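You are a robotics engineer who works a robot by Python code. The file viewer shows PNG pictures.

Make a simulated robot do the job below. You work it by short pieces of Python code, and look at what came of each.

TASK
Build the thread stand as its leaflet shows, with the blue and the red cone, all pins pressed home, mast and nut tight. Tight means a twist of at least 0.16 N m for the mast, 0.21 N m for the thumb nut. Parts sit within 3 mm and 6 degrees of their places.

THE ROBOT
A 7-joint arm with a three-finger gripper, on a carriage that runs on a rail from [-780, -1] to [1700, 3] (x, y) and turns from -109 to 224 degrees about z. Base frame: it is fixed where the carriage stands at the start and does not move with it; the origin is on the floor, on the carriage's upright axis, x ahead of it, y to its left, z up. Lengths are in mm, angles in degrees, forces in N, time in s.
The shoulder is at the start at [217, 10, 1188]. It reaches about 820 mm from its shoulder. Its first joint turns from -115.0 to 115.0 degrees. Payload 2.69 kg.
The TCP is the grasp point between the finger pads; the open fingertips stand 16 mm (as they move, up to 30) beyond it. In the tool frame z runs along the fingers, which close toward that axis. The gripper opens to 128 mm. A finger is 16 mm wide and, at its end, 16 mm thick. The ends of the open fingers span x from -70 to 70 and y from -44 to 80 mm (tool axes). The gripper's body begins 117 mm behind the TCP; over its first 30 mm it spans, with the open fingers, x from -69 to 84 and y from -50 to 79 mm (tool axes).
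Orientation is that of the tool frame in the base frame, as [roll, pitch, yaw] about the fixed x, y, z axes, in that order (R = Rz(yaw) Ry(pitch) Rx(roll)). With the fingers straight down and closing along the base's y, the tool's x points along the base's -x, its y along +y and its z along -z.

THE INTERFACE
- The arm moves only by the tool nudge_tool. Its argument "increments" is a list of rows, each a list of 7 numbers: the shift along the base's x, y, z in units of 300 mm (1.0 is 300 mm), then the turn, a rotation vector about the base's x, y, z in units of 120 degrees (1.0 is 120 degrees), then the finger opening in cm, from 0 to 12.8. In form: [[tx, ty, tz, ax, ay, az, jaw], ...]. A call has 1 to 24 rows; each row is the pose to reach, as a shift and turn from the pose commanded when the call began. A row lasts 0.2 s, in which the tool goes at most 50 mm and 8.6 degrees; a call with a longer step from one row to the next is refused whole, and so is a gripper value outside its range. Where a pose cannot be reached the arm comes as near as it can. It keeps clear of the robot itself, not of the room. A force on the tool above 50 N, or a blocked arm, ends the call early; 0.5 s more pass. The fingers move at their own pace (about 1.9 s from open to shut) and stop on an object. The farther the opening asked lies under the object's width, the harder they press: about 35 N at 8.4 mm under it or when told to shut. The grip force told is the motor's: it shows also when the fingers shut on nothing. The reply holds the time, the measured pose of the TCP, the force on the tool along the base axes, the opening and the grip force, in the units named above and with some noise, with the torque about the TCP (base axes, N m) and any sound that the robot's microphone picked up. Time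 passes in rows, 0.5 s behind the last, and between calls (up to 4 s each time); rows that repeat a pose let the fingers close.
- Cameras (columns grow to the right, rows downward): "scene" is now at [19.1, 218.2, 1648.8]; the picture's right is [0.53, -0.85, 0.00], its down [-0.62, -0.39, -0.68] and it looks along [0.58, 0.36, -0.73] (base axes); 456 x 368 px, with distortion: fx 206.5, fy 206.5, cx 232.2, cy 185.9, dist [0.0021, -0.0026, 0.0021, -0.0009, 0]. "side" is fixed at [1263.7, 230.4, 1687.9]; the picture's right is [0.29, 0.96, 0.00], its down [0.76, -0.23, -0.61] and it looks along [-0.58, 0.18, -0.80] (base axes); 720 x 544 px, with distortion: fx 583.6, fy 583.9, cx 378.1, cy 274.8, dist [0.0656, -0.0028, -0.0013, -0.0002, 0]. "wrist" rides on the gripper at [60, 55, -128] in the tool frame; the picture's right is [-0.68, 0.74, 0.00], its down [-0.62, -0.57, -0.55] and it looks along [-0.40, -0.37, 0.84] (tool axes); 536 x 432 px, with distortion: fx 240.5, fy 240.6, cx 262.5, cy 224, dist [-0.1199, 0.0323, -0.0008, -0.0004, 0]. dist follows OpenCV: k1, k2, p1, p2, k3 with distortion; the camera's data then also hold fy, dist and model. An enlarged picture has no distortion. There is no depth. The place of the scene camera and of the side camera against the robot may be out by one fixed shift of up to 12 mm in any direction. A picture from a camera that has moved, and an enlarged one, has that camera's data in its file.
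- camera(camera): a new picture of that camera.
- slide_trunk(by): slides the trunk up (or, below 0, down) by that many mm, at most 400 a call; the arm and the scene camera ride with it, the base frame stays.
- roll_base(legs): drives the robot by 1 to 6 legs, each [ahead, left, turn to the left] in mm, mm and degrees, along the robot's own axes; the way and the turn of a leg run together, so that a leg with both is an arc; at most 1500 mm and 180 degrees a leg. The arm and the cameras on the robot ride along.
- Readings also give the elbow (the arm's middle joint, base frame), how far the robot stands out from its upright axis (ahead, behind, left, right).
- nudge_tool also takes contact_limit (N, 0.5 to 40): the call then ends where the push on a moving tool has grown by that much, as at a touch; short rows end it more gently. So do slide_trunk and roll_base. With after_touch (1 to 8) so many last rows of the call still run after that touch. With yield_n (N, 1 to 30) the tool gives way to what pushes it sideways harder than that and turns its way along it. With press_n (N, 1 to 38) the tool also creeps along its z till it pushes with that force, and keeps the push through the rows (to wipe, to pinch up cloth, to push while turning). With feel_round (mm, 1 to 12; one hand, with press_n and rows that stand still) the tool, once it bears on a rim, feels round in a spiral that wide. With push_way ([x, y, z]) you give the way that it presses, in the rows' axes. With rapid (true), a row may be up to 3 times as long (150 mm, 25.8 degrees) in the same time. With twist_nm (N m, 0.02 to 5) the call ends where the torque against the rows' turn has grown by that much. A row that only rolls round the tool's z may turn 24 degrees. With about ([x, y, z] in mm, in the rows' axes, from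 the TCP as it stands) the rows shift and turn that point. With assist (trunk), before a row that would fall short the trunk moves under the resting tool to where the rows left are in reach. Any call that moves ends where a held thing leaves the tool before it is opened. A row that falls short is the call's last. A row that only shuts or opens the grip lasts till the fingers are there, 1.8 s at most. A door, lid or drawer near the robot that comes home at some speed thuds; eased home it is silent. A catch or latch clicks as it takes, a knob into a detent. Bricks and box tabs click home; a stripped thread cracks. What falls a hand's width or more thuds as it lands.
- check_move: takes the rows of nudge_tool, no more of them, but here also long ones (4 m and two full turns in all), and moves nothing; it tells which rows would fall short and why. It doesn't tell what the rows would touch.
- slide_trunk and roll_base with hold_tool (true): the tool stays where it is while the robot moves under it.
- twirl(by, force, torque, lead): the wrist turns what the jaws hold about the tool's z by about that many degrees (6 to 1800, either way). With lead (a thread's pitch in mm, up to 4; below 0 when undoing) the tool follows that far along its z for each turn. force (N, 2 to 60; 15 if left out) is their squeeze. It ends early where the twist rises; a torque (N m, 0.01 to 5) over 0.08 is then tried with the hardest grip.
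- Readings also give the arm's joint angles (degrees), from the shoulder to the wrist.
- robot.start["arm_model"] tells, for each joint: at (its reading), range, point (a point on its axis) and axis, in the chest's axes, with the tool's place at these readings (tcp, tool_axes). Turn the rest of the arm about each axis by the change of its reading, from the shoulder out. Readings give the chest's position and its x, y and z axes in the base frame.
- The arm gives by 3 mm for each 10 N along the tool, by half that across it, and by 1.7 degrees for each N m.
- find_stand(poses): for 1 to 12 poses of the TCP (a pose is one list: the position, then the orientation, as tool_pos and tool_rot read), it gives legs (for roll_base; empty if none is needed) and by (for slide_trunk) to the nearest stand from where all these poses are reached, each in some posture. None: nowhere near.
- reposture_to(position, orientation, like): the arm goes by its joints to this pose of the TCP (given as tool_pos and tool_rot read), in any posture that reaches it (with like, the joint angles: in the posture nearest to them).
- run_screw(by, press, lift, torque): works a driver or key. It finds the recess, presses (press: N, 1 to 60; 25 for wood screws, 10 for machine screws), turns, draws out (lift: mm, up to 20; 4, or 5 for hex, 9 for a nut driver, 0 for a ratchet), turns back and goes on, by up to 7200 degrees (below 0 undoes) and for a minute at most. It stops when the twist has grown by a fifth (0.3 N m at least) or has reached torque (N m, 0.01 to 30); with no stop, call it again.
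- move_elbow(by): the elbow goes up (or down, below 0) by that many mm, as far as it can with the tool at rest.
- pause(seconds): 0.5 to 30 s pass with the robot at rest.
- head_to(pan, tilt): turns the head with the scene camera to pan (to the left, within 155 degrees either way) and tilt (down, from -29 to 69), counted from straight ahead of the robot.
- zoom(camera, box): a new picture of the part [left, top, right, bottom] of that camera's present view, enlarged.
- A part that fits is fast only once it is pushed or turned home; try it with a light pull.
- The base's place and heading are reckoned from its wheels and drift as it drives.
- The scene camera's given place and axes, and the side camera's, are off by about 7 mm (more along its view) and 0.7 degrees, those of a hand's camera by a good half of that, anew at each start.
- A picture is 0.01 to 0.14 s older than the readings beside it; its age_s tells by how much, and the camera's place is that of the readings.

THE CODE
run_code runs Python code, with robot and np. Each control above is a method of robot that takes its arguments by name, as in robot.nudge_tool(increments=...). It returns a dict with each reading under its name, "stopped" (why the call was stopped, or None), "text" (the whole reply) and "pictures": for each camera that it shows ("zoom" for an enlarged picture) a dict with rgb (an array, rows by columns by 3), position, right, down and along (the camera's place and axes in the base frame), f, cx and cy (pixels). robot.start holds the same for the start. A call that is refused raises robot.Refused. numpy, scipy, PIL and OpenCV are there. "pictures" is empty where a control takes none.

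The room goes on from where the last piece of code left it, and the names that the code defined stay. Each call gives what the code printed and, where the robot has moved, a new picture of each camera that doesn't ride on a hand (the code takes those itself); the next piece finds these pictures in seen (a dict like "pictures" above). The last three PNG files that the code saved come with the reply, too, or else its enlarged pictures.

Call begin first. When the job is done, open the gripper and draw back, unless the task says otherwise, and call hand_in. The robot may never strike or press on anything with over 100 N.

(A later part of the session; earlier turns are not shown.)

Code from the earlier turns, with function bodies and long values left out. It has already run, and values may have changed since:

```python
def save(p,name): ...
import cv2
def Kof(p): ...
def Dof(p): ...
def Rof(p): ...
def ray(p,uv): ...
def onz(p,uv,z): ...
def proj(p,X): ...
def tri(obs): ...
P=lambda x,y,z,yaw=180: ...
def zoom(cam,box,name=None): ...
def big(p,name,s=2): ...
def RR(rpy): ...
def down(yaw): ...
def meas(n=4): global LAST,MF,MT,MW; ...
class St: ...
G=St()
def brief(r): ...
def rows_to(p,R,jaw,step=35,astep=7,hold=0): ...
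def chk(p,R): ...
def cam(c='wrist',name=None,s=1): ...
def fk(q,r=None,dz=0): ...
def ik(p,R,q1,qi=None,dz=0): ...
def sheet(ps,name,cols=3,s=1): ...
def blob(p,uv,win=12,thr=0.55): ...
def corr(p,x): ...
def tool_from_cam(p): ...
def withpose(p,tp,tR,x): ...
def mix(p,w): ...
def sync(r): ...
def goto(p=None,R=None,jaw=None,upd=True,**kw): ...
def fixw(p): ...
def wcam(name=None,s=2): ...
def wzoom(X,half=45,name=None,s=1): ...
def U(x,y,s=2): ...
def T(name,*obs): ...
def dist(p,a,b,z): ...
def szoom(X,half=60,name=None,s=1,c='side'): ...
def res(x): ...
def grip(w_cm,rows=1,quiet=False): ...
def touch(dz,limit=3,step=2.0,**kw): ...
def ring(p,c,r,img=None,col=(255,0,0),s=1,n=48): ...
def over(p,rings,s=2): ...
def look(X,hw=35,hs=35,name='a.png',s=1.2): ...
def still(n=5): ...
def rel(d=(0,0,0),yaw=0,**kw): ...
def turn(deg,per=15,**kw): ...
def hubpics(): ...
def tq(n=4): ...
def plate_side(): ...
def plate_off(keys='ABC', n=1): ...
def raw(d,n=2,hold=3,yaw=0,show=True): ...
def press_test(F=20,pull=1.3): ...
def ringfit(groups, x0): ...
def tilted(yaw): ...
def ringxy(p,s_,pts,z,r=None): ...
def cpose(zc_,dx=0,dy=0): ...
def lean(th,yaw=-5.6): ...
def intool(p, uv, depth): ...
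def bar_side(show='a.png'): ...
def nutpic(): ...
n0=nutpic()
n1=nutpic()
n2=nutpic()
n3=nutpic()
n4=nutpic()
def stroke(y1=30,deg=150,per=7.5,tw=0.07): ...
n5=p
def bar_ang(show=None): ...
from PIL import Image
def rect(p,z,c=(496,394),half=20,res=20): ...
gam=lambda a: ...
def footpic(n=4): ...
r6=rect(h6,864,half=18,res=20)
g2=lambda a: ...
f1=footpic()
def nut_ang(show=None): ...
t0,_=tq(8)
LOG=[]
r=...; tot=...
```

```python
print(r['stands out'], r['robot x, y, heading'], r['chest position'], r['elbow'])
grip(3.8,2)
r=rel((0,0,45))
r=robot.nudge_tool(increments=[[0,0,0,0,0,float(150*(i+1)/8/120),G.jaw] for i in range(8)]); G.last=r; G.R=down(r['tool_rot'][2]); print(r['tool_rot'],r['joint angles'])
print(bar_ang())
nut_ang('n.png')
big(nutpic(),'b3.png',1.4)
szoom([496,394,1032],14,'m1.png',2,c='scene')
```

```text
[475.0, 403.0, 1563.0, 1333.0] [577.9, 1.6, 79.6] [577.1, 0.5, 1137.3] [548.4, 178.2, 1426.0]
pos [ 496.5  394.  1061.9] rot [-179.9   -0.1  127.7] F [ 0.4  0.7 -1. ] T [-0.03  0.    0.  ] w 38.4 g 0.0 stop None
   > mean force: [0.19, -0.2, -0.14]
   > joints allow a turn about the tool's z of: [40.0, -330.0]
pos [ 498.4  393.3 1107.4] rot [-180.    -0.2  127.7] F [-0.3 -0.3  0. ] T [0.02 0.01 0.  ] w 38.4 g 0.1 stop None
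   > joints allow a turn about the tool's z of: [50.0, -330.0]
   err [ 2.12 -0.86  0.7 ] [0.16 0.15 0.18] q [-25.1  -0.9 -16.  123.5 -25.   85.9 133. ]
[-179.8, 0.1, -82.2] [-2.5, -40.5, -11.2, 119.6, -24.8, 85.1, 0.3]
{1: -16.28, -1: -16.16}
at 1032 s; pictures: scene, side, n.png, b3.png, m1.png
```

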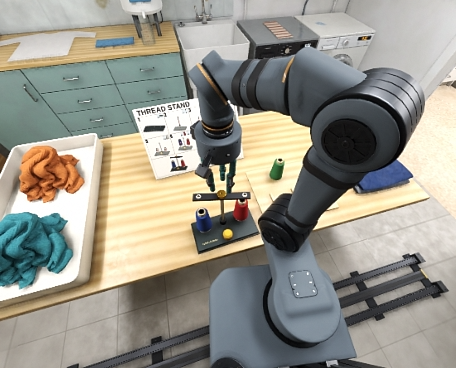

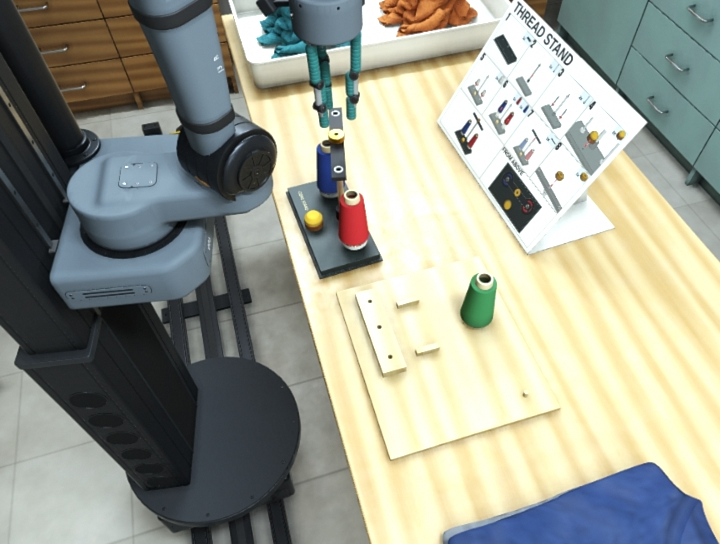

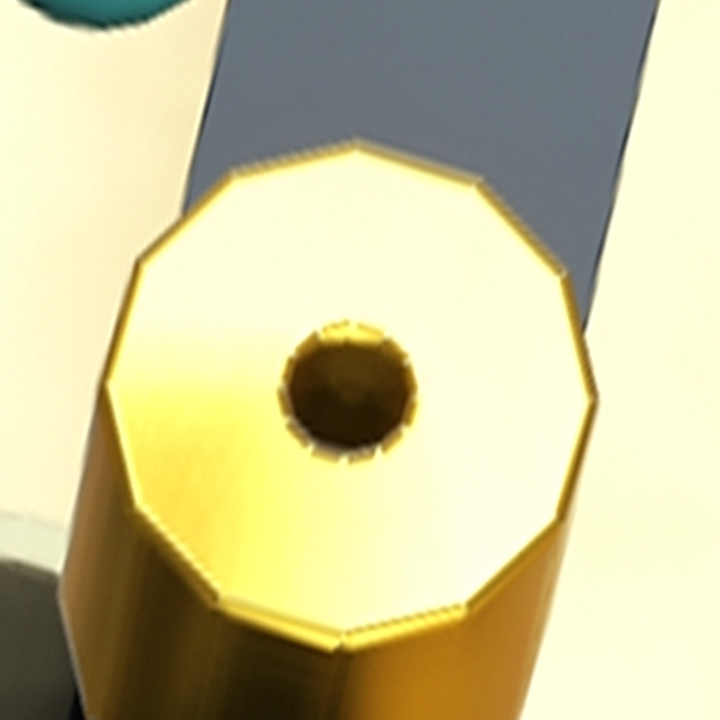

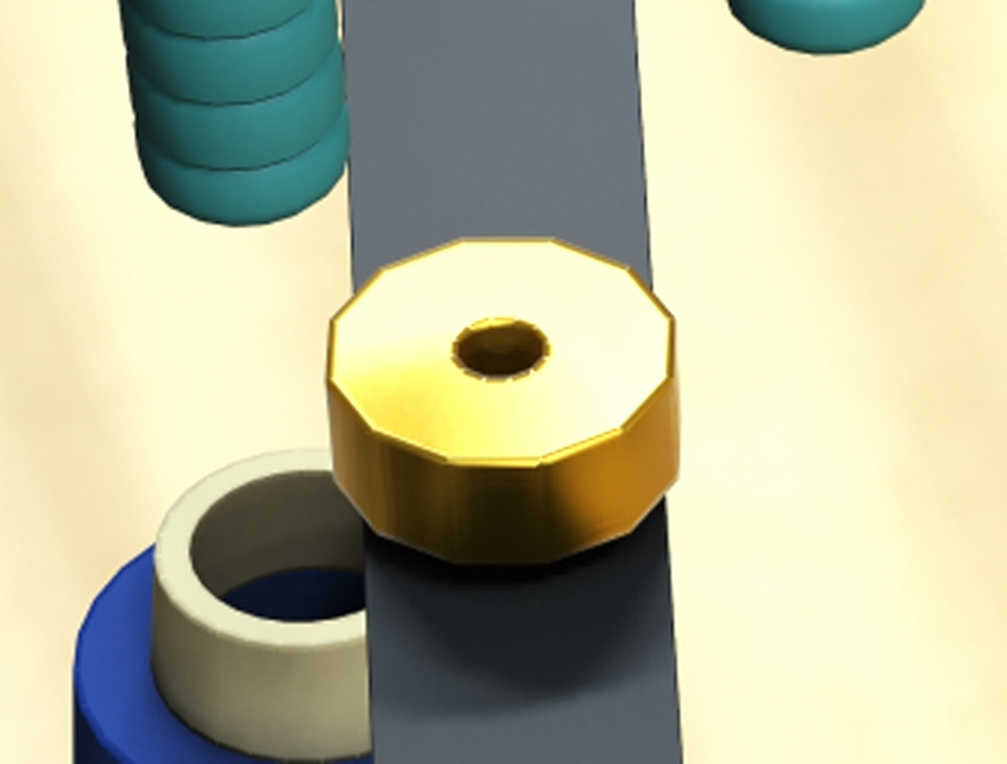

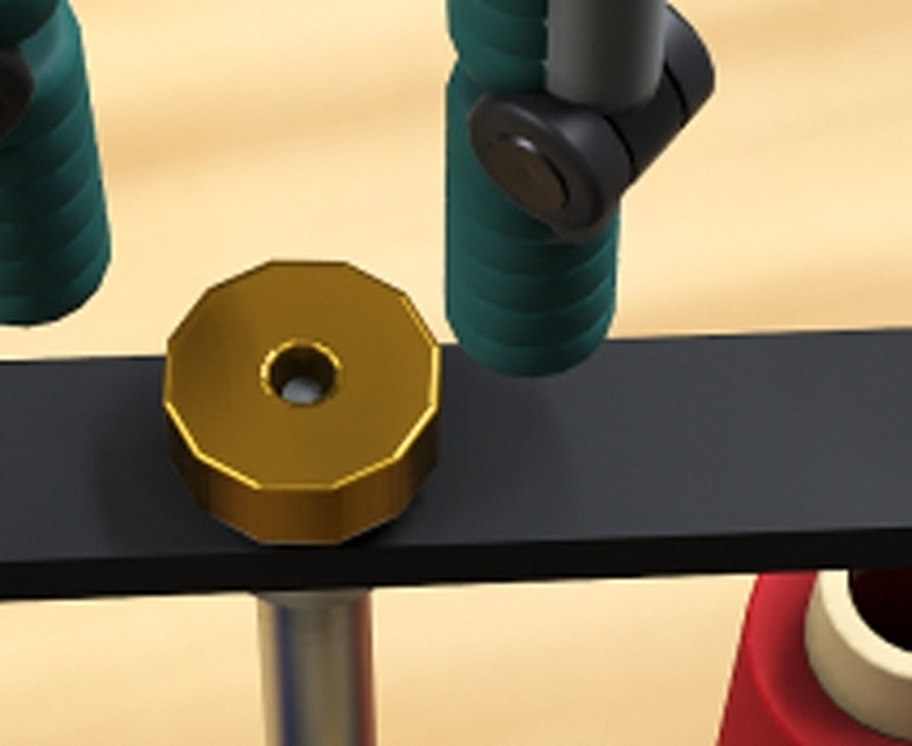

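```python
goto([496.4,394,1104],-47,jaw=3.8,quiet=True)
goto([496.4,394,1075],-47,quiet=True)
r=touch(1062-G.p[2],limit=3,step=3)
grip(2.4,2,quiet=True); grip(0,3,quiet=True)
r=still(5)
tot=86.5
for i in range(20):
    raw([0,0,0],n=2,hold=1,yaw=-6,show=False); tot+=6
    t,r=tq(3); a=bar_ang(); LOG.append((tot,t[2],a))
    print(tot,'yaw',r['tool_rot'][2],'Tz %.3f'%t[2],'F',r.get('mean force'),'w',r['width'],a,'q7',r['joint angles'][6],[l for l in r['text'].split('\n') if 'heard' in l])
    if t[2]>0.2: break
bar_ang('a.png')
```

```text
pos [ 495.9  392.9 1062.9] rot [-180.    -0.2  -47.3] F [-0.5 -0.6  0.2] T [ 0.03  0.02 -0.01] w 38.4 g 0.1 stop None
   > joints allow a turn about the tool's z of: [230.0, -150.0]
pos [ 495.7  392.7 1062.8] rot [179.9  -0.1 -47.3] F [-3.3  1.2  0.2] T [ 0.01  0.04 -0.01] w 25.7 g 32.4 stop None
   > mean force: [-2.76, 0.45, -0.04]
   > joints allow a turn about the tool's z of: [230.0, -150.0]
92.5 yaw -52.7 Tz 0.143 F [-2.3, 0.88, 0.38] w 26.5 {1: -16.91} q7 -22.5 []
98.5 yaw -59.0 Tz 0.137 F [-2.21, 0.91, 0.5] w 26.5 {1: -17.59} q7 -16.4 []
104.5 yaw -65.0 Tz 0.177 F [-2.13, 0.88, 0.17] w 26.5 {1: -18.21} q7 -10.9 []
110.5 yaw -70.9 Tz 0.190 F [-2.66, 1.22, 0.02] w 26.5 {1: -18.91, -1: -18.61} q7 -5.4 []
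116.5 yaw -77.0 Tz 0.183 F [-2.56, 0.66, 0.25] w 26.5 {1: -19.66, -1: -19.35} q7 0.2 []
122.5 yaw -83.0 Tz 0.180 F [-2.8, 1.3, 0.9] w 26.5 {1: -20.43, -1: -20.15} q7 5.8 []
128.5 yaw -88.9 Tz 0.190 F [-2.71, 2.8, 0.6] w 26.5 {1: -21.23} q7 11.4 []
134.5 yaw -95.3 Tz 0.183 F [-0.88, 2.7, 0.95] w 26.5 {1: -22.22} q7 18.4 []
140.5 yaw -100.9 Tz 0.217 F [-0.16, 2.59, 0.91] w 26.5 {1: -23.04} q7 23.5 []
at 1059 s; pictures: scene, side, a.png
```

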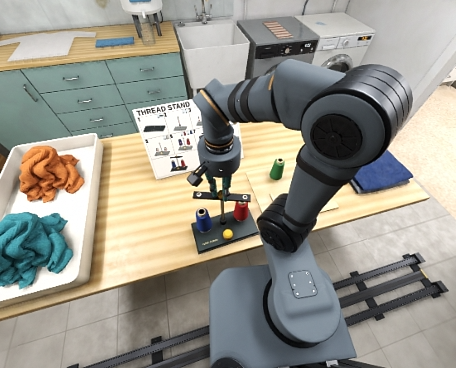

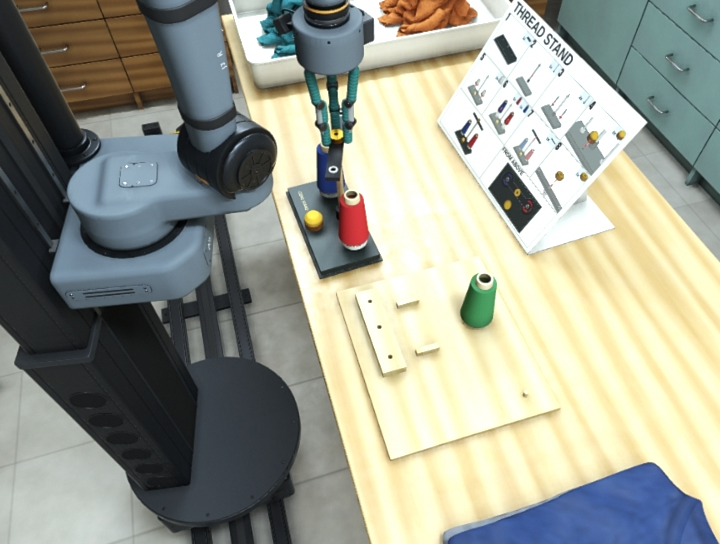

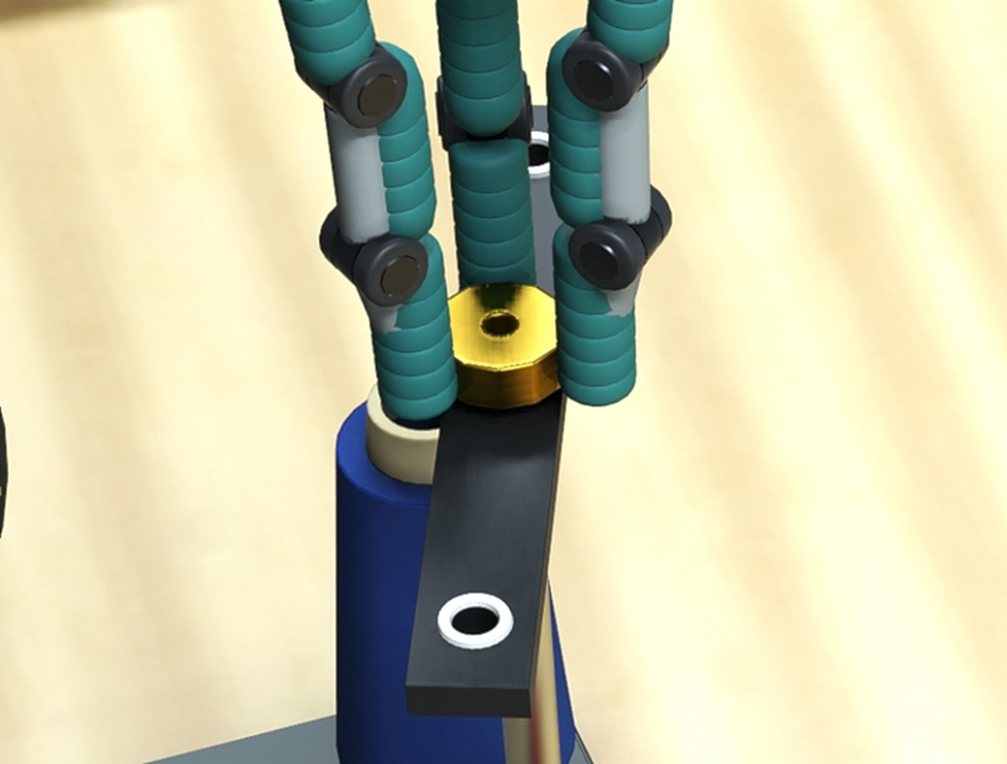

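```python
for i in range(16):
    r1=raw([0,0,0],n=2,hold=1,yaw=-4,show=False); tot+=4
    t,r=tq(4); a=bar_ang(); LOG.append((tot,t[2],a))
    print(tot,'yaw',r['tool_rot'][2],'Tz %.3f'%t[2],'F',r.get('mean force'),'w',r['width'],a,'q7',r['joint angles'][6],[l for l in (r1['text']+'\n'+r['text']).split('\n') if 'heard' in l])
    if t[2]>0.265: break
bar_ang('a.png')
f2=footpic()
sheet([g2(r6[:,:400]),g2(f1[:,:400]),g2(f2[:,:400])],'cmp.png',cols=3,s=1.0)
nut_ang('n.png')
```

```text
144.5 yaw -105.1 Tz 0.170 F [0.05, 2.24, 0.36] w 26.5 {1: -23.68} q7 27.4 []
148.5 yaw -109.0 Tz 0.188 F [-0.16, 2.77, 0.2] w 26.5 {1: -24.33} q7 30.8 []
152.5 yaw -113.2 Tz 0.175 F [0.74, 2.74, 0.21] w 26.7 {1: -24.91} q7 34.5 []
156.5 yaw -116.9 Tz 0.195 F [0.81, 2.21, 0.15] w 26.7 {1: -25.43} q7 38.1 []
160.5 yaw -120.9 Tz 0.200 F [2.5, -0.35, -0.04] w 26.7 {1: -25.93} q7 41.5 []
164.5 yaw -124.9 Tz 0.173 F [-0.03, -0.65, -0.06] w 26.7 {1: -26.51} q7 44.9 []
168.5 yaw -128.9 Tz 0.180 F [0.36, -0.03, 0.11] w 26.7 {1: -27.11} q7 48.5 []
172.5 yaw -132.9 Tz 0.180 F [-0.12, -0.67, 0.27] w 26.7 {1: -27.68} q7 52.0 []
176.5 yaw -137.0 Tz 0.177 F [-0.42, 0.01, 0.12] w 26.7 {1: -28.12} q7 55.6 []
180.5 yaw -141.0 Tz 0.175 F [-0.31, 0.24, 0.1] w 26.7 {1: -28.5} q7 59.1 []
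184.5 yaw -145.1 Tz 0.165 F [-0.42, 0.23, 0.24] w 26.4 {1: -29.02} q7 62.8 []
188.5 yaw -148.9 Tz 0.183 F [-0.22, 0.23, 0.68] w 26.4 {1: -29.52} q7 66.2 []
192.5 yaw -153.0 Tz 0.200 F [-2.19, 1.57, 0.19] w 26.4 {1: -29.97} q7 69.6 []
196.5 yaw -157.2 Tz 0.170 F [-2.65, 1.21, -0.11] w 26.4 {1: -30.42} q7 73.4 []
200.5 yaw -160.8 Tz 0.190 F [-1.71, 2.64, -0.18] w 26.4 {1: -30.91} q7 76.2 []
204.5 yaw -164.9 Tz 0.185 F [0.1, 2.75, 0.59] w 26.4 {1: -31.34} q7 80.4 []
at 1105 s; pictures: scene, side, a.png, cmp.png, n.png
```

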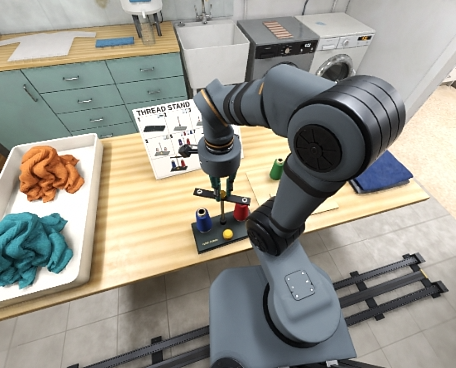

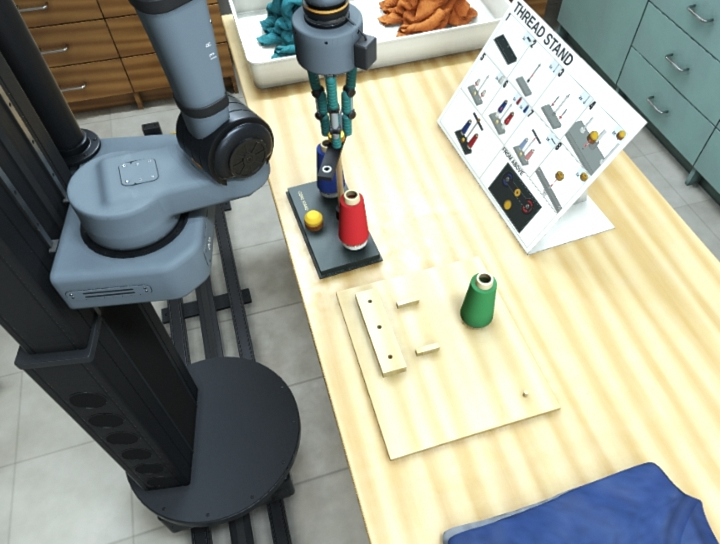

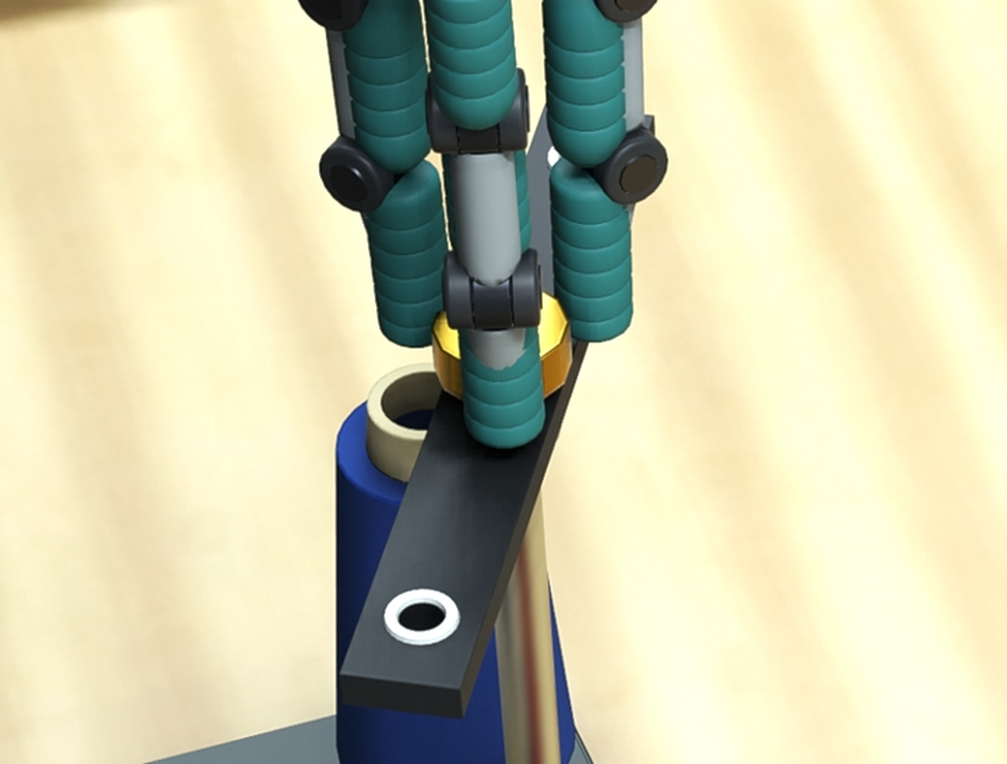

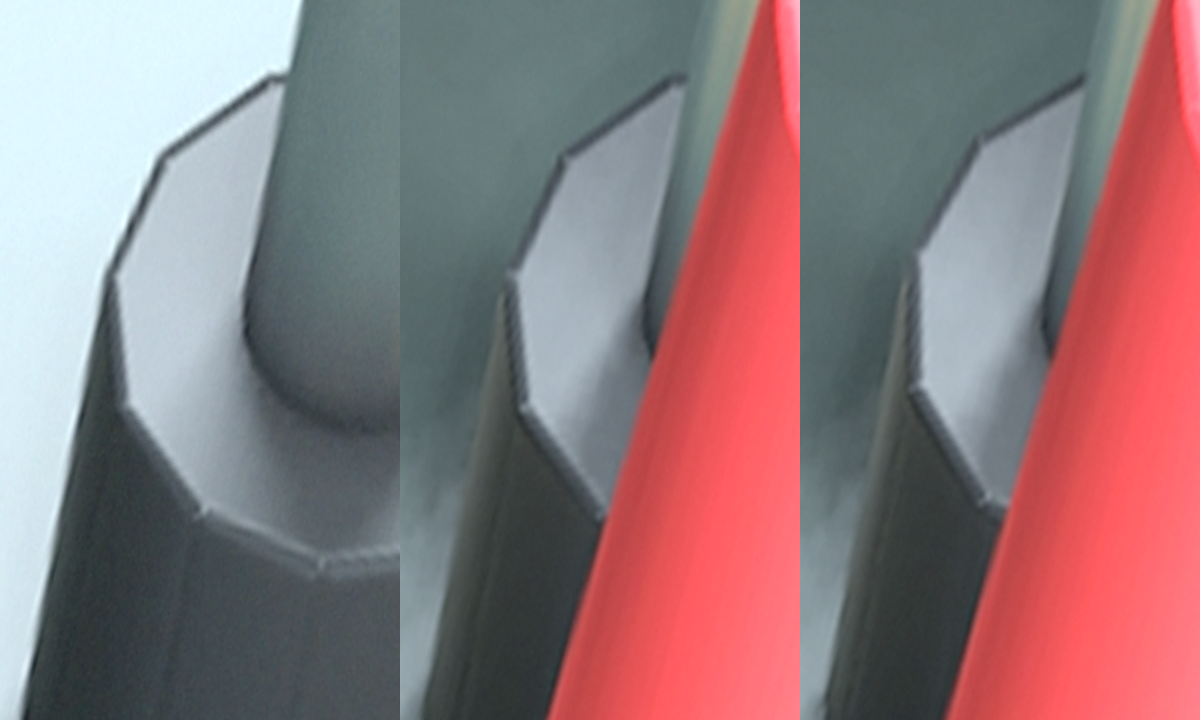

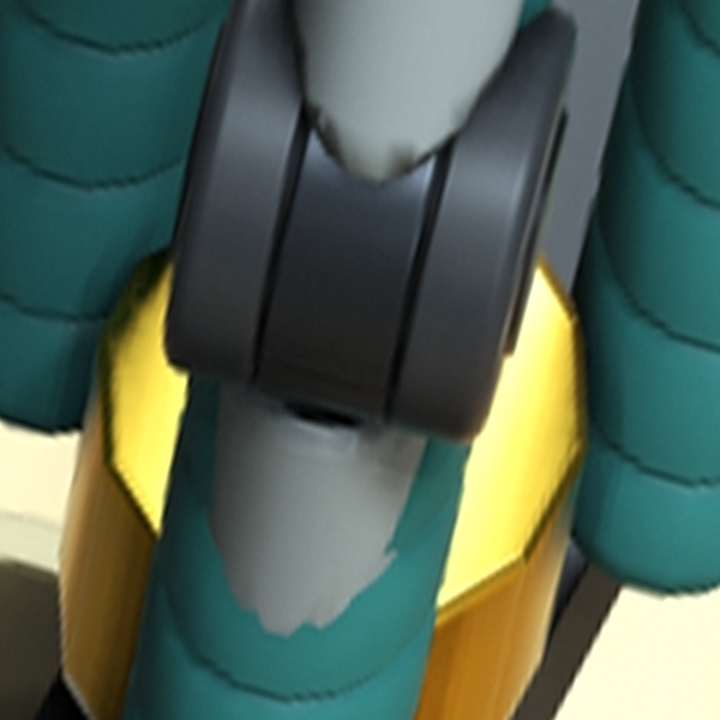

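```python
n_prev=np.asarray(Image.open('b3.png').convert('RGB'))
r=grip(3.8,2); print(r['text'])
r=rel((0,0,45))
r=robot.nudge_tool(increments=[[0,0,0,0,0,float(83*(i+1)/5/120),G.jaw] for i in range(5)]); G.last=r; G.R=down(r['tool_rot'][2]); print(r['tool_rot'],r['joint angles'])
print(bar_ang())
nut_ang('n.png')
big(nutpic(),'b4.png',1.4)
b=np.asarray(Image.open('b4.png').convert('RGB'))
Image.fromarray(np.hstack([n_prev[200:620,300:710],b[200:620,300:710]])).resize((1640,840),Image.LANCZOS).save('cmp.png')
f3=footpic(); sheet([g2(f1[:,:400]),g2(f2[:,:400]),g2(f3[:,:400])],'cmp2.png',cols=3,s=1.0)
```

```text
pos [ 495.2  393.4 1062.7] rot [ 180.    -0.1 -165.2] F [-0.5 -0.1 -0.9] T [-0.04  0.02 -0.04] w 37.7 g 0.1 stop None
   > mean force: [0.05, 0.6, 0.09]
   > joints allow a turn about the tool's z of: [110.0, -260.0]
time: 1105.5
tool_pos: [495.2, 393.4, 1062.7]
tool_rot: [180.0, -0.1, -165.2]
ft_force: [-0.5, -0.1, -0.9]
mean force: [0.05, 0.6, 0.09]
torque: [-0.04, 0.02, -0.04]
width: 37.7
grasp_force: 0.1
joint angles: [-14.0, -21.1, -12.1, 131.8, -19.5, 70.9, 80.3]
elbow: [587.5, 194.4, 1425.6]
joints allow a turn about the tool's z of: [110.0, -260.0]
trunk travel left (down, up): [-755.0, 235.0]
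robot x, y, heading: [577.9, 1.6, 79.6]
stands out: [438.0, 403.0, 1563.0, 1333.0]
chest position: [577.0, 0.5, 1138.0]
chest axes: [[0.1789, 0.9839, 0.0], [-0.9839, 0.1789, 0.0], [0.0, 0.0, 1.0]]
head pan, tilt: [-4.9, 54.9]
pos [ 495.   394.1 1107. ] rot [ 179.9   -0.1 -165.1] F [0.1 0.4 0.2] T [-0.01  0.   -0.02] w 37.7 g 0.2 stop None
   > joints allow a turn about the tool's z of: [120.0, -260.0]
   err [-1.53  0.14  0.  ] [ 0.07  0.11 -0.06] q [-13.4 -22.1 -14.4 122.4 -24.7  85.5  75.4]
[180.0, 0.2, -81.9] [-1.2, -42.4, -10.8, 119.2, -24.7, 84.9, 0.6]
{1: -31.17}
at 1108 s; pictures: scene, side, b4.png, cmp.png, cmp2.png
```

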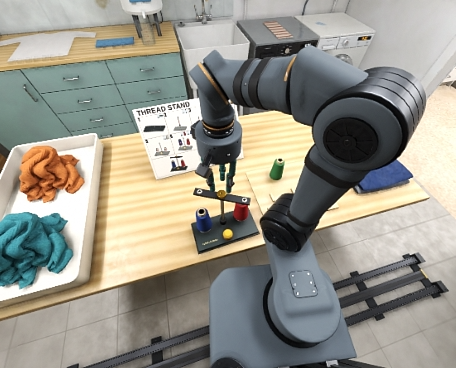

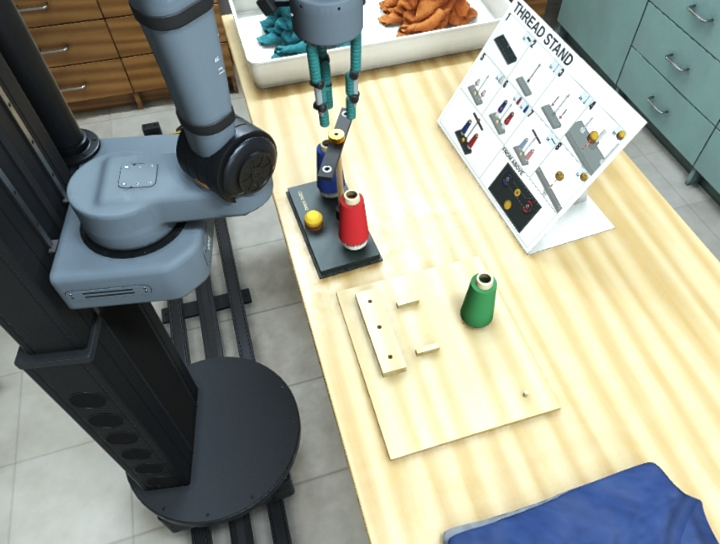

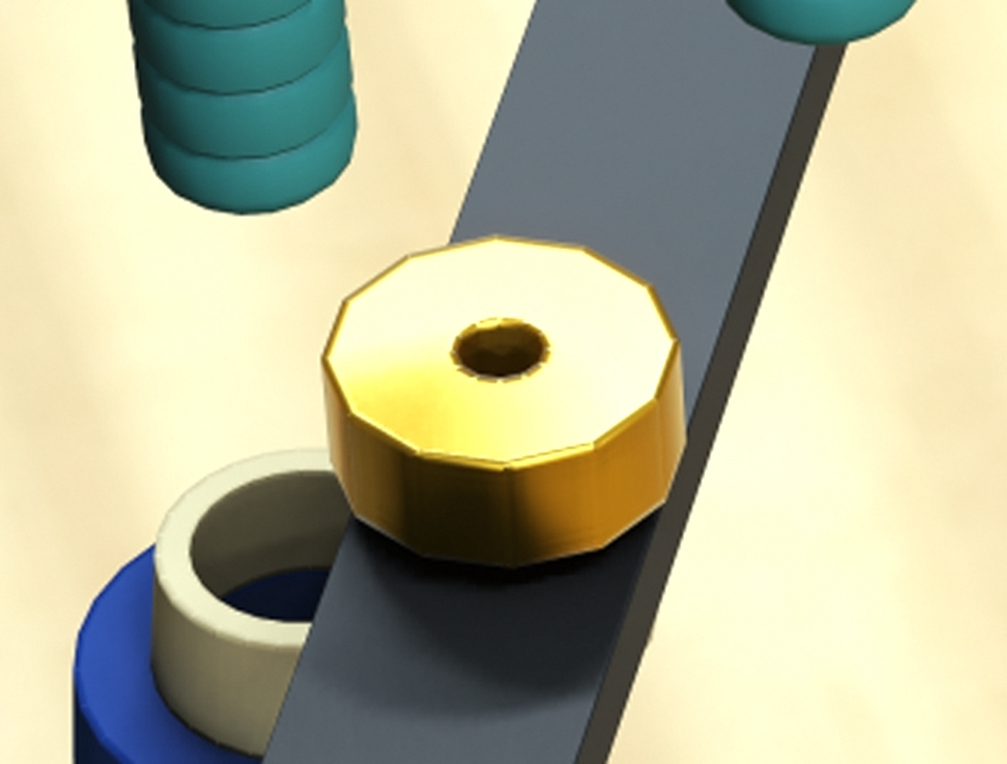

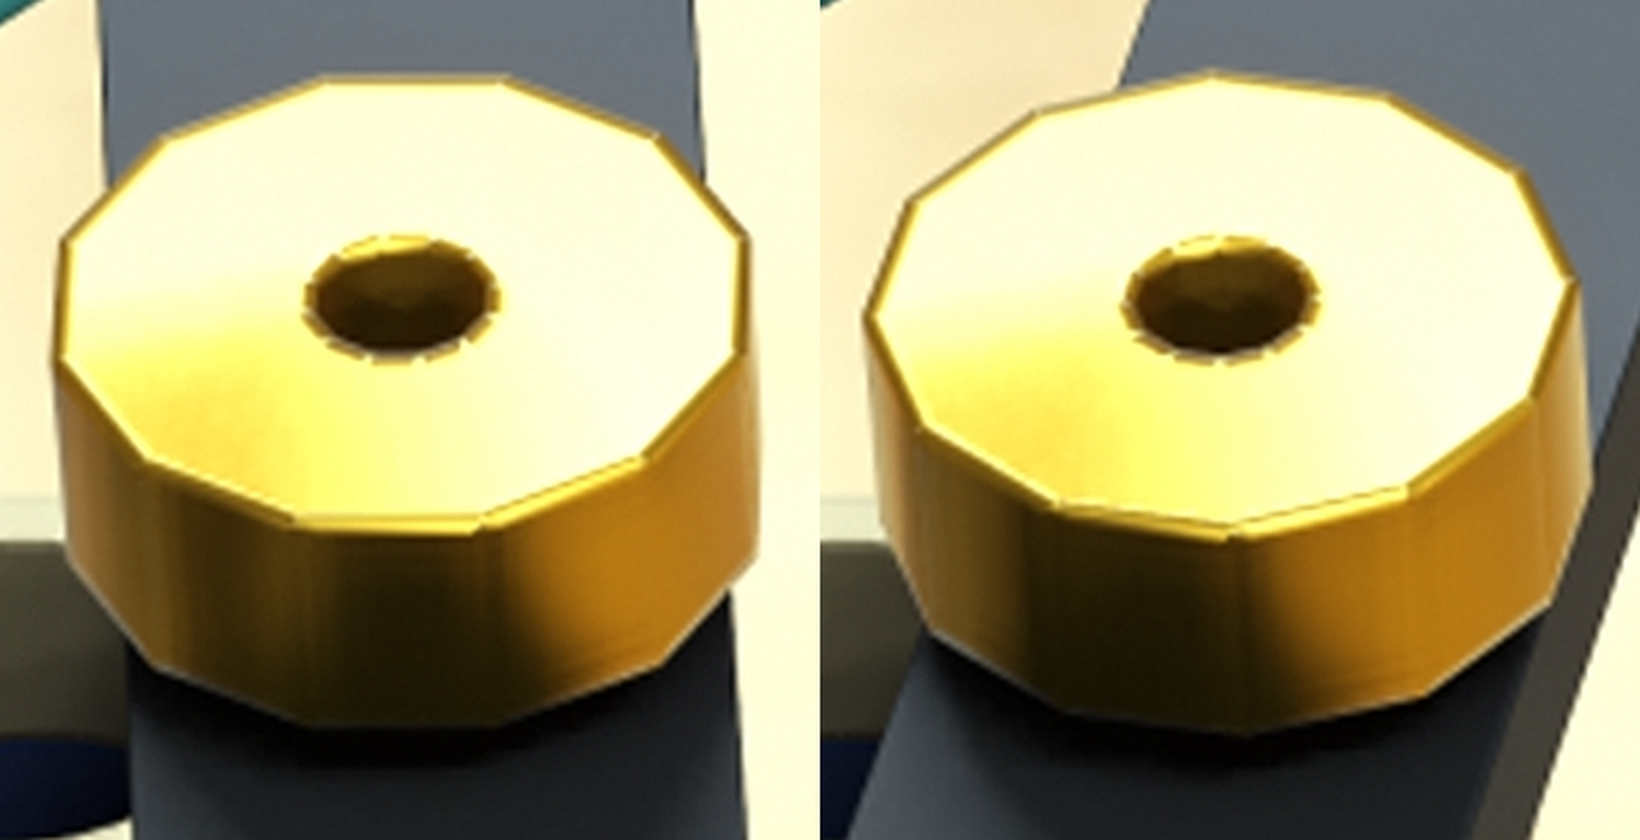

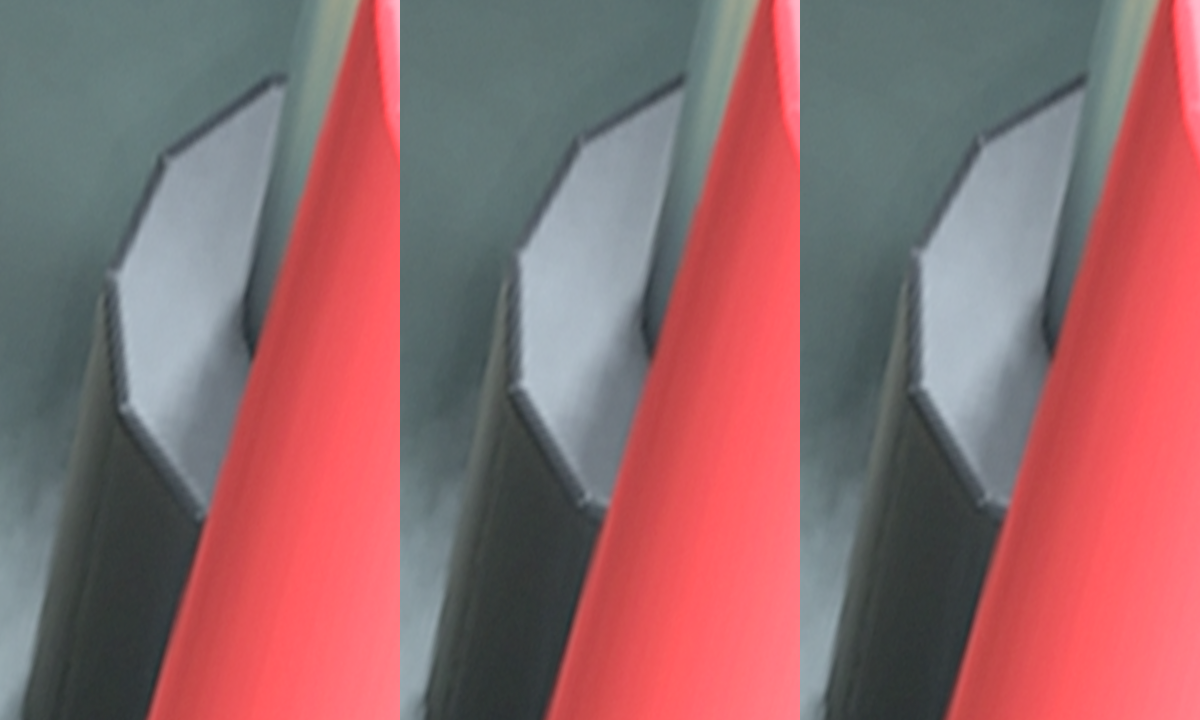

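```python
from scipy.optimize import least_squares
from scipy.ndimage import map_coordinates, gaussian_filter
pn=nutpic()
def fitnut(img,p=pn,verbose=True):
    img=np.asarray(img).astype(np.float32)
    H,W_=np.asarray(p['rgb']).shape[:2]
    if img.shape[1]!=W_: img=cv2.resize(img,(W_,H),interpolation=cv2.INTER_AREA)
    g=gaussian_filter(img,(0.8,0.8,0)); 
    gx=np.sqrt(sum(cv2.Sobel(g[...,k],cv2.CV_32F,1,0)**2+cv2.Sobel(g[...,k],cv2.CV_32F,0,1)**2 for k in range(3)))
    return img,gx
def holec(img,p=pn):
    img,_=fitnut(img,p); g=img.sum(2)
    uv=proj(p,[495.2,394.47,1042.7])[0]
    yy,xx=np.mgrid[:g.shape[0],:g.shape[1]]
    m=((img[...,2]<120)&(np.hypot((xx-uv[0])/48,(yy-uv[1])/36)<1))
    return xx[m].mean().round(2),yy[m].mean().round(2),m.sum()
for f in ['b1.png','b3.png','b4.png']:
    print(f,holec(Image.open(f).convert('RGB')))
for i in range(3): print('now',holec(nutpic()['rgb']))
print('px per mm of height',proj(pn,[495.2,394.47,1041.7])-proj(pn,[495.2,394.47,1042.7]))
sheet([n0,n1,n2,n3,n4,n5],'cmp.png',cols=3,s=0.7)
```

```text
b1.png (np.float64(357.7), np.float64(248.66), np.int64(2441))
b3.png (np.float64(357.27), np.float64(249.92), np.int64(2546))
b4.png (np.float64(357.25), np.float64(250.65), np.int64(2514))
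now (np.float64(357.28), np.float64(250.6), np.int64(2511))
now (np.float64(357.28), np.float64(250.6), np.int64(2511))
now (np.float64(357.28), np.float64(250.61), np.int64(2513))
px per mm of height [[0.56 7.33]]
at 1108 s; pictures: cmp.png
```

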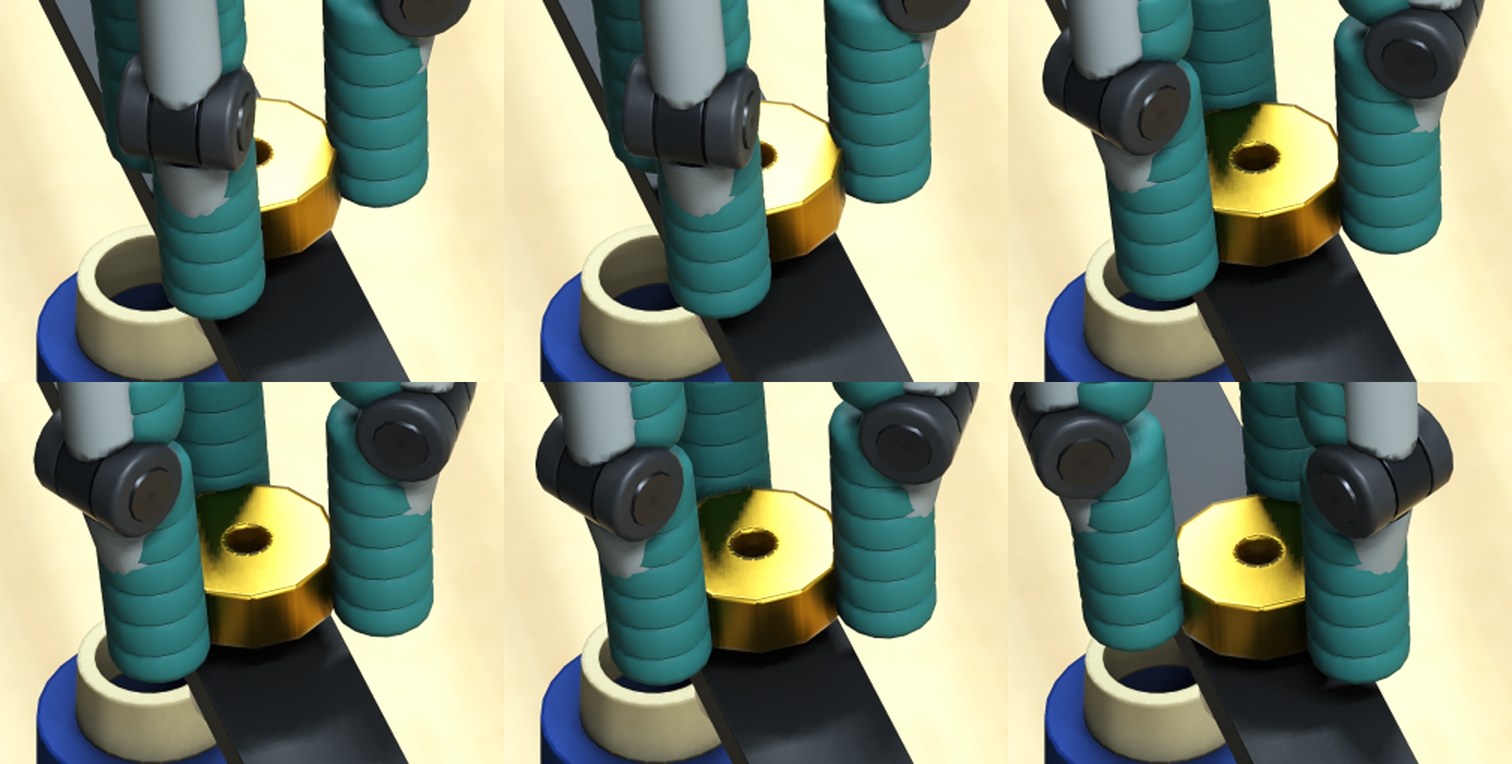

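```python
goto([496.4,394,1104],-87,jaw=3.8,quiet=True)
goto([496.4,394,1075],-87,quiet=True)
r=touch(1060.5-G.p[2],limit=3,step=3)
grip(2.4,2,quiet=True); grip(0,3,quiet=True)
r=still(5)
ims=[];fs=[]
def heard(*rs): return [l for r in rs for l in r['text'].split('\n') if 'heard' in l or 'sound' in l]
def nrect(): return rect(nutpic(),1042.6,c=(495.2,394.47),half=20,res=10)
ims.append(nrect()); fs.append(footpic(1))
for i in range(7):
    r1=raw([0,0,0],n=2,hold=1,yaw=-4,show=False)
    ts=[robot.pause(seconds=0.5) for k in range(4)]; r=ts[-1]; G.last=r
    a=bar_ang(); ims.append(nrect()); fs.append(footpic(1))
    print('yaw',r['tool_rot'][2],'Tz',r1['torque'][2],[q['torque'][2] for q in ts],'F',r.get('mean force'),'w',r['width'],r['grasp_force'],a,heard(r1,*ts))
sheet(ims,'cmp.png',cols=4,s=1.0)
sheet([g2(f[:,:300]) for f in fs],'cmp2.png',cols=8,s=0.65)
```

```text
pos [ 496.2  394.  1059.6] rot [-179.7   -0.1  -87.5] F [-0.5  0.5  0. ] T [-0.01 -0.01 -0.02] w 37.7 g 0.0 stop None
   > joints allow a turn about the tool's z of: [190.0, -190.0]
pos [ 496.6  393.7 1059.9] rot [-180.     0.   -87.3] F [ 0.5  2.8 -0.5] T [ 0.05  0.01 -0.05] w 26.6 g 32.0 stop None
   > mean force: [1.0, 2.85, 0.48]
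   > joints allow a turn about the tool's z of: [190.0, -190.0]
yaw -91.0 Tz 0.44 [0.19, 0.16, 0.18, 0.21] F [1.2, 2.35, -0.12] w 26.8 32.4 {1: -31.76} []
yaw -94.4 Tz 0.4 [0.34, 0.28, 0.32, 0.34] F [1.37, 1.85, 0.18] w 26.8 32.1 {1: -31.91} []
yaw -98.6 Tz 0.57 [0.4, 0.36, 0.38, 0.33] F [0.65, -0.26, -0.08] w 26.8 32.8 {1: -31.75} []
yaw -102.8 Tz 0.49 [0.41, 0.41, 0.33, 0.4] F [0.37, -0.79, 0.43] w 26.8 32.6 {1: -31.69} []
yaw -106.9 Tz 0.3 [0.26, 0.23, 0.13, 0.19] F [-0.55, -0.91, 0.13] w 26.4 33.1 {1: -31.61} []
yaw -111.1 Tz 0.36 [0.26, 0.2, 0.23, 0.19] F [-0.08, 0.39, 0.5] w 26.4 32.1 {1: -31.72} []
yaw -115.1 Tz 0.42 [0.31, 0.25, 0.2, 0.17] F [-2.17, 0.76, 0.31] w 26.4 32.2 {1: -31.65} []
at 1137 s; pictures: scene, side, cmp.png, cmp2.png
```

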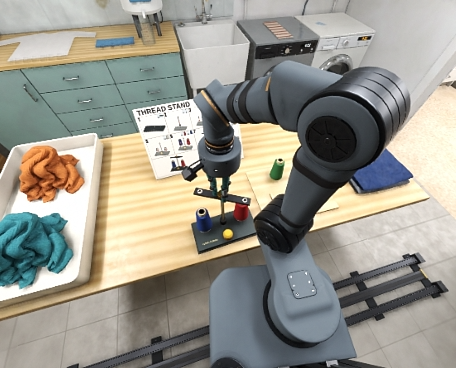

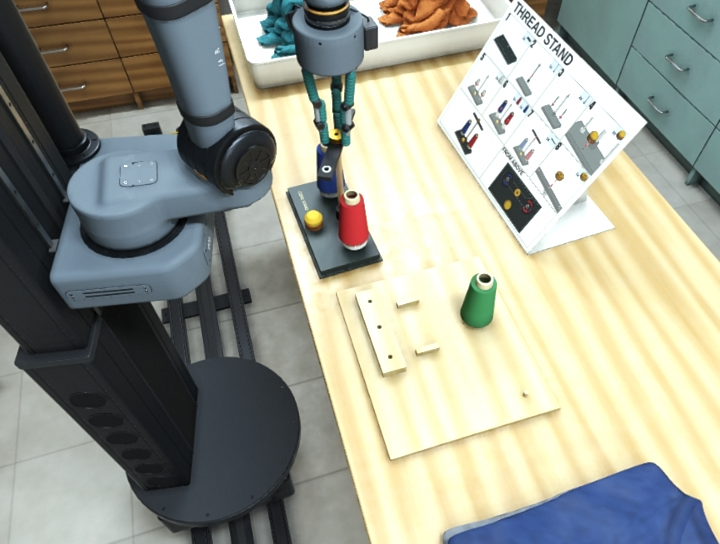

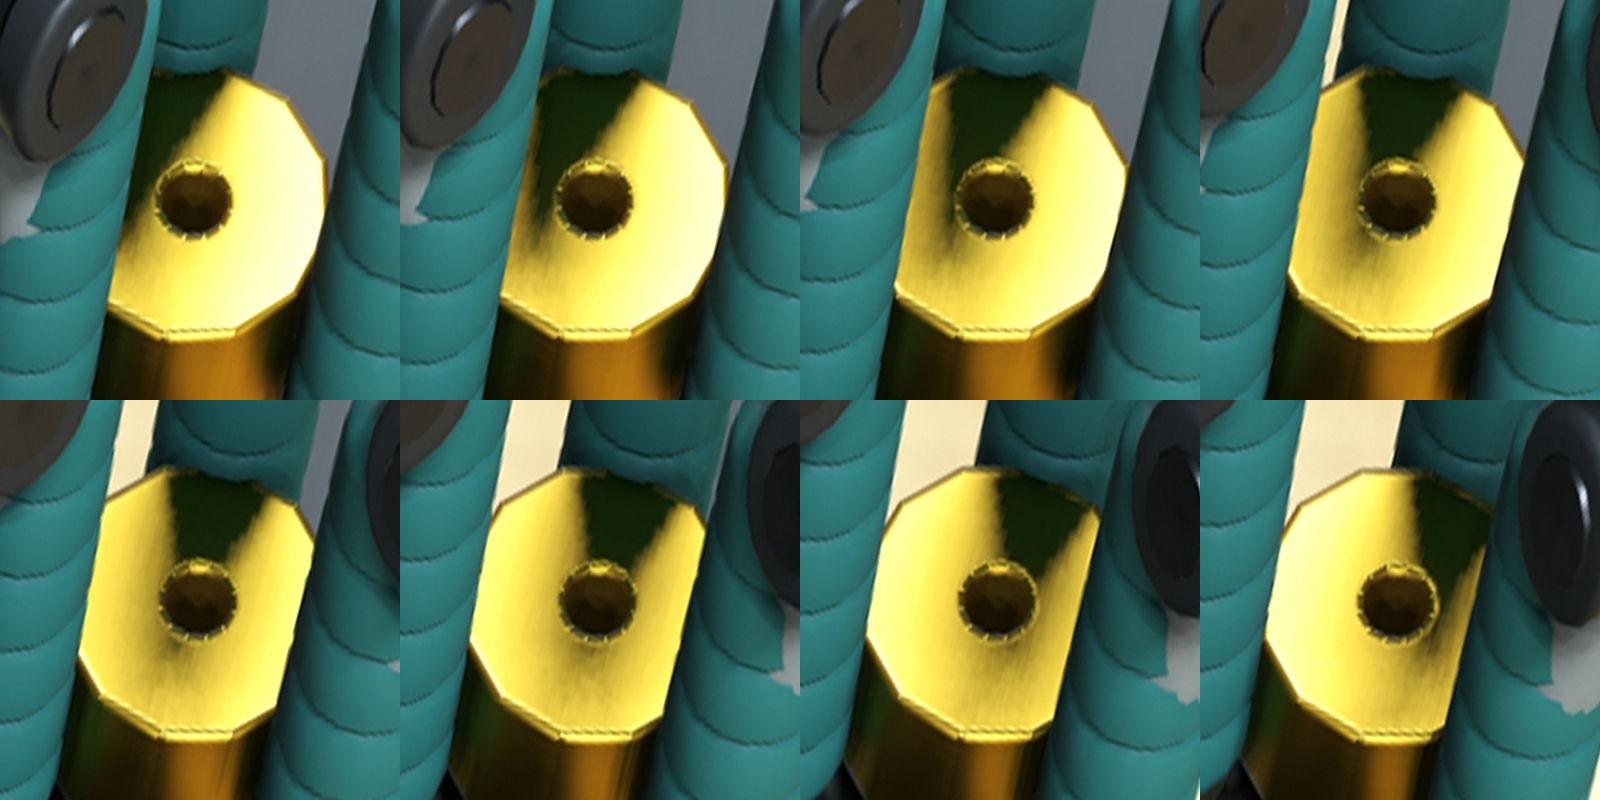

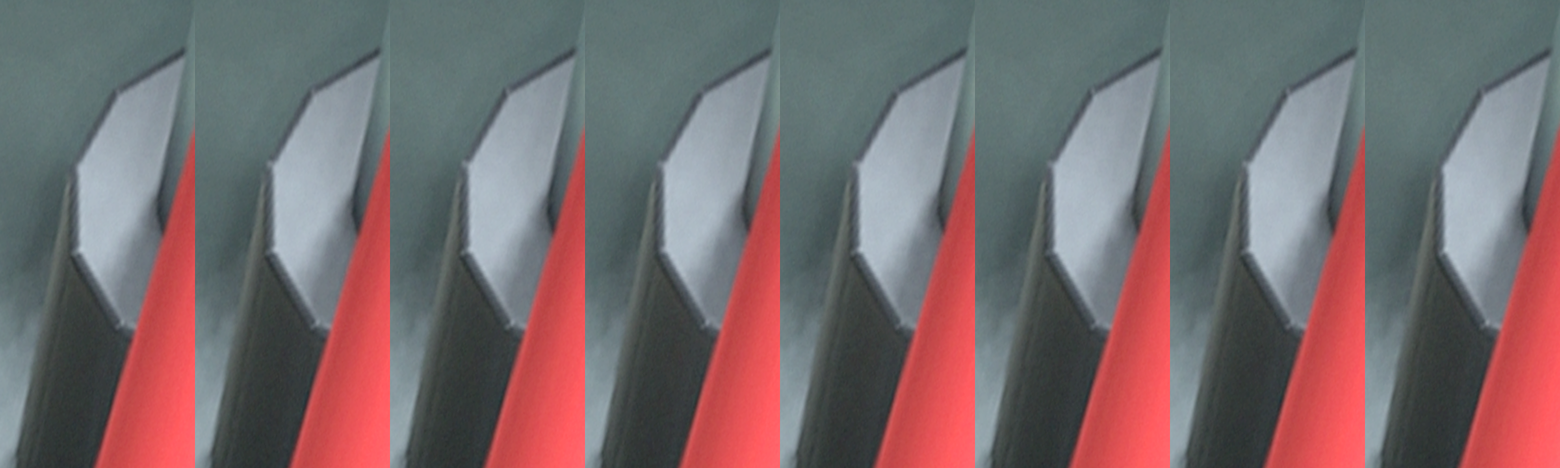

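```python
grip(3.8,2,quiet=True)
goto([496.4,394.3,1060.8],-117.5,quiet=True,upd=False)
grip(2.4,2,quiet=True); grip(0,3,quiet=True)
r=still(5)
ims=[nrect()];fs=[footpic(1)]
for i in range(3):
    r1=raw([0,0,0],n=2,hold=0,yaw=3,show=False)
    ts=[robot.pause(seconds=0.5) for k in range(3)]; r=ts[-1]; G.last=r
    a=bar_ang(); ims.append(nrect()); fs.append(footpic(1))
    print('yaw',r['tool_rot'][2],'Tz',r1['torque'][2],[q['torque'][2] for q in ts],'F',r.get('mean force'),'w',r['width'],r['grasp_force'],a,heard(r1,*ts))
sheet(ims,'cmp.png',cols=4,s=1.0)
sheet([g2(f[:,:300]) for f in fs],'cmp2.png',cols=4,s=1)
```

```text
pos [ 495.4  393.2 1060.5] rot [ 179.9   -0.1 -117.5] F [-0.4  0.2 -0.3] T [-0.05  0.06 -0.01] w 26.4 g 32.2 stop None
   > mean force: [-0.39, 0.18, 0.22]
   > joints allow a turn about the tool's z of: [160.0, -220.0]
yaw -114.8 Tz -0.22 [-0.14, -0.03, -0.07] F [-2.78, 0.73, 0.0] w 26.4 31.8 {1: -30.36} []
yaw -111.7 Tz -0.28 [-0.2, -0.11, -0.01] F [-2.62, 0.31, 0.36] w 26.4 32.1 {1: -28.76} []
yaw -108.9 Tz -0.26 [-0.08, -0.05, -0.08] F [-2.87, 0.77, 0.41] w 26.4 31.4 {1: -26.68} []
at 1149 s; pictures: scene, side, cmp.png, cmp2.png
```

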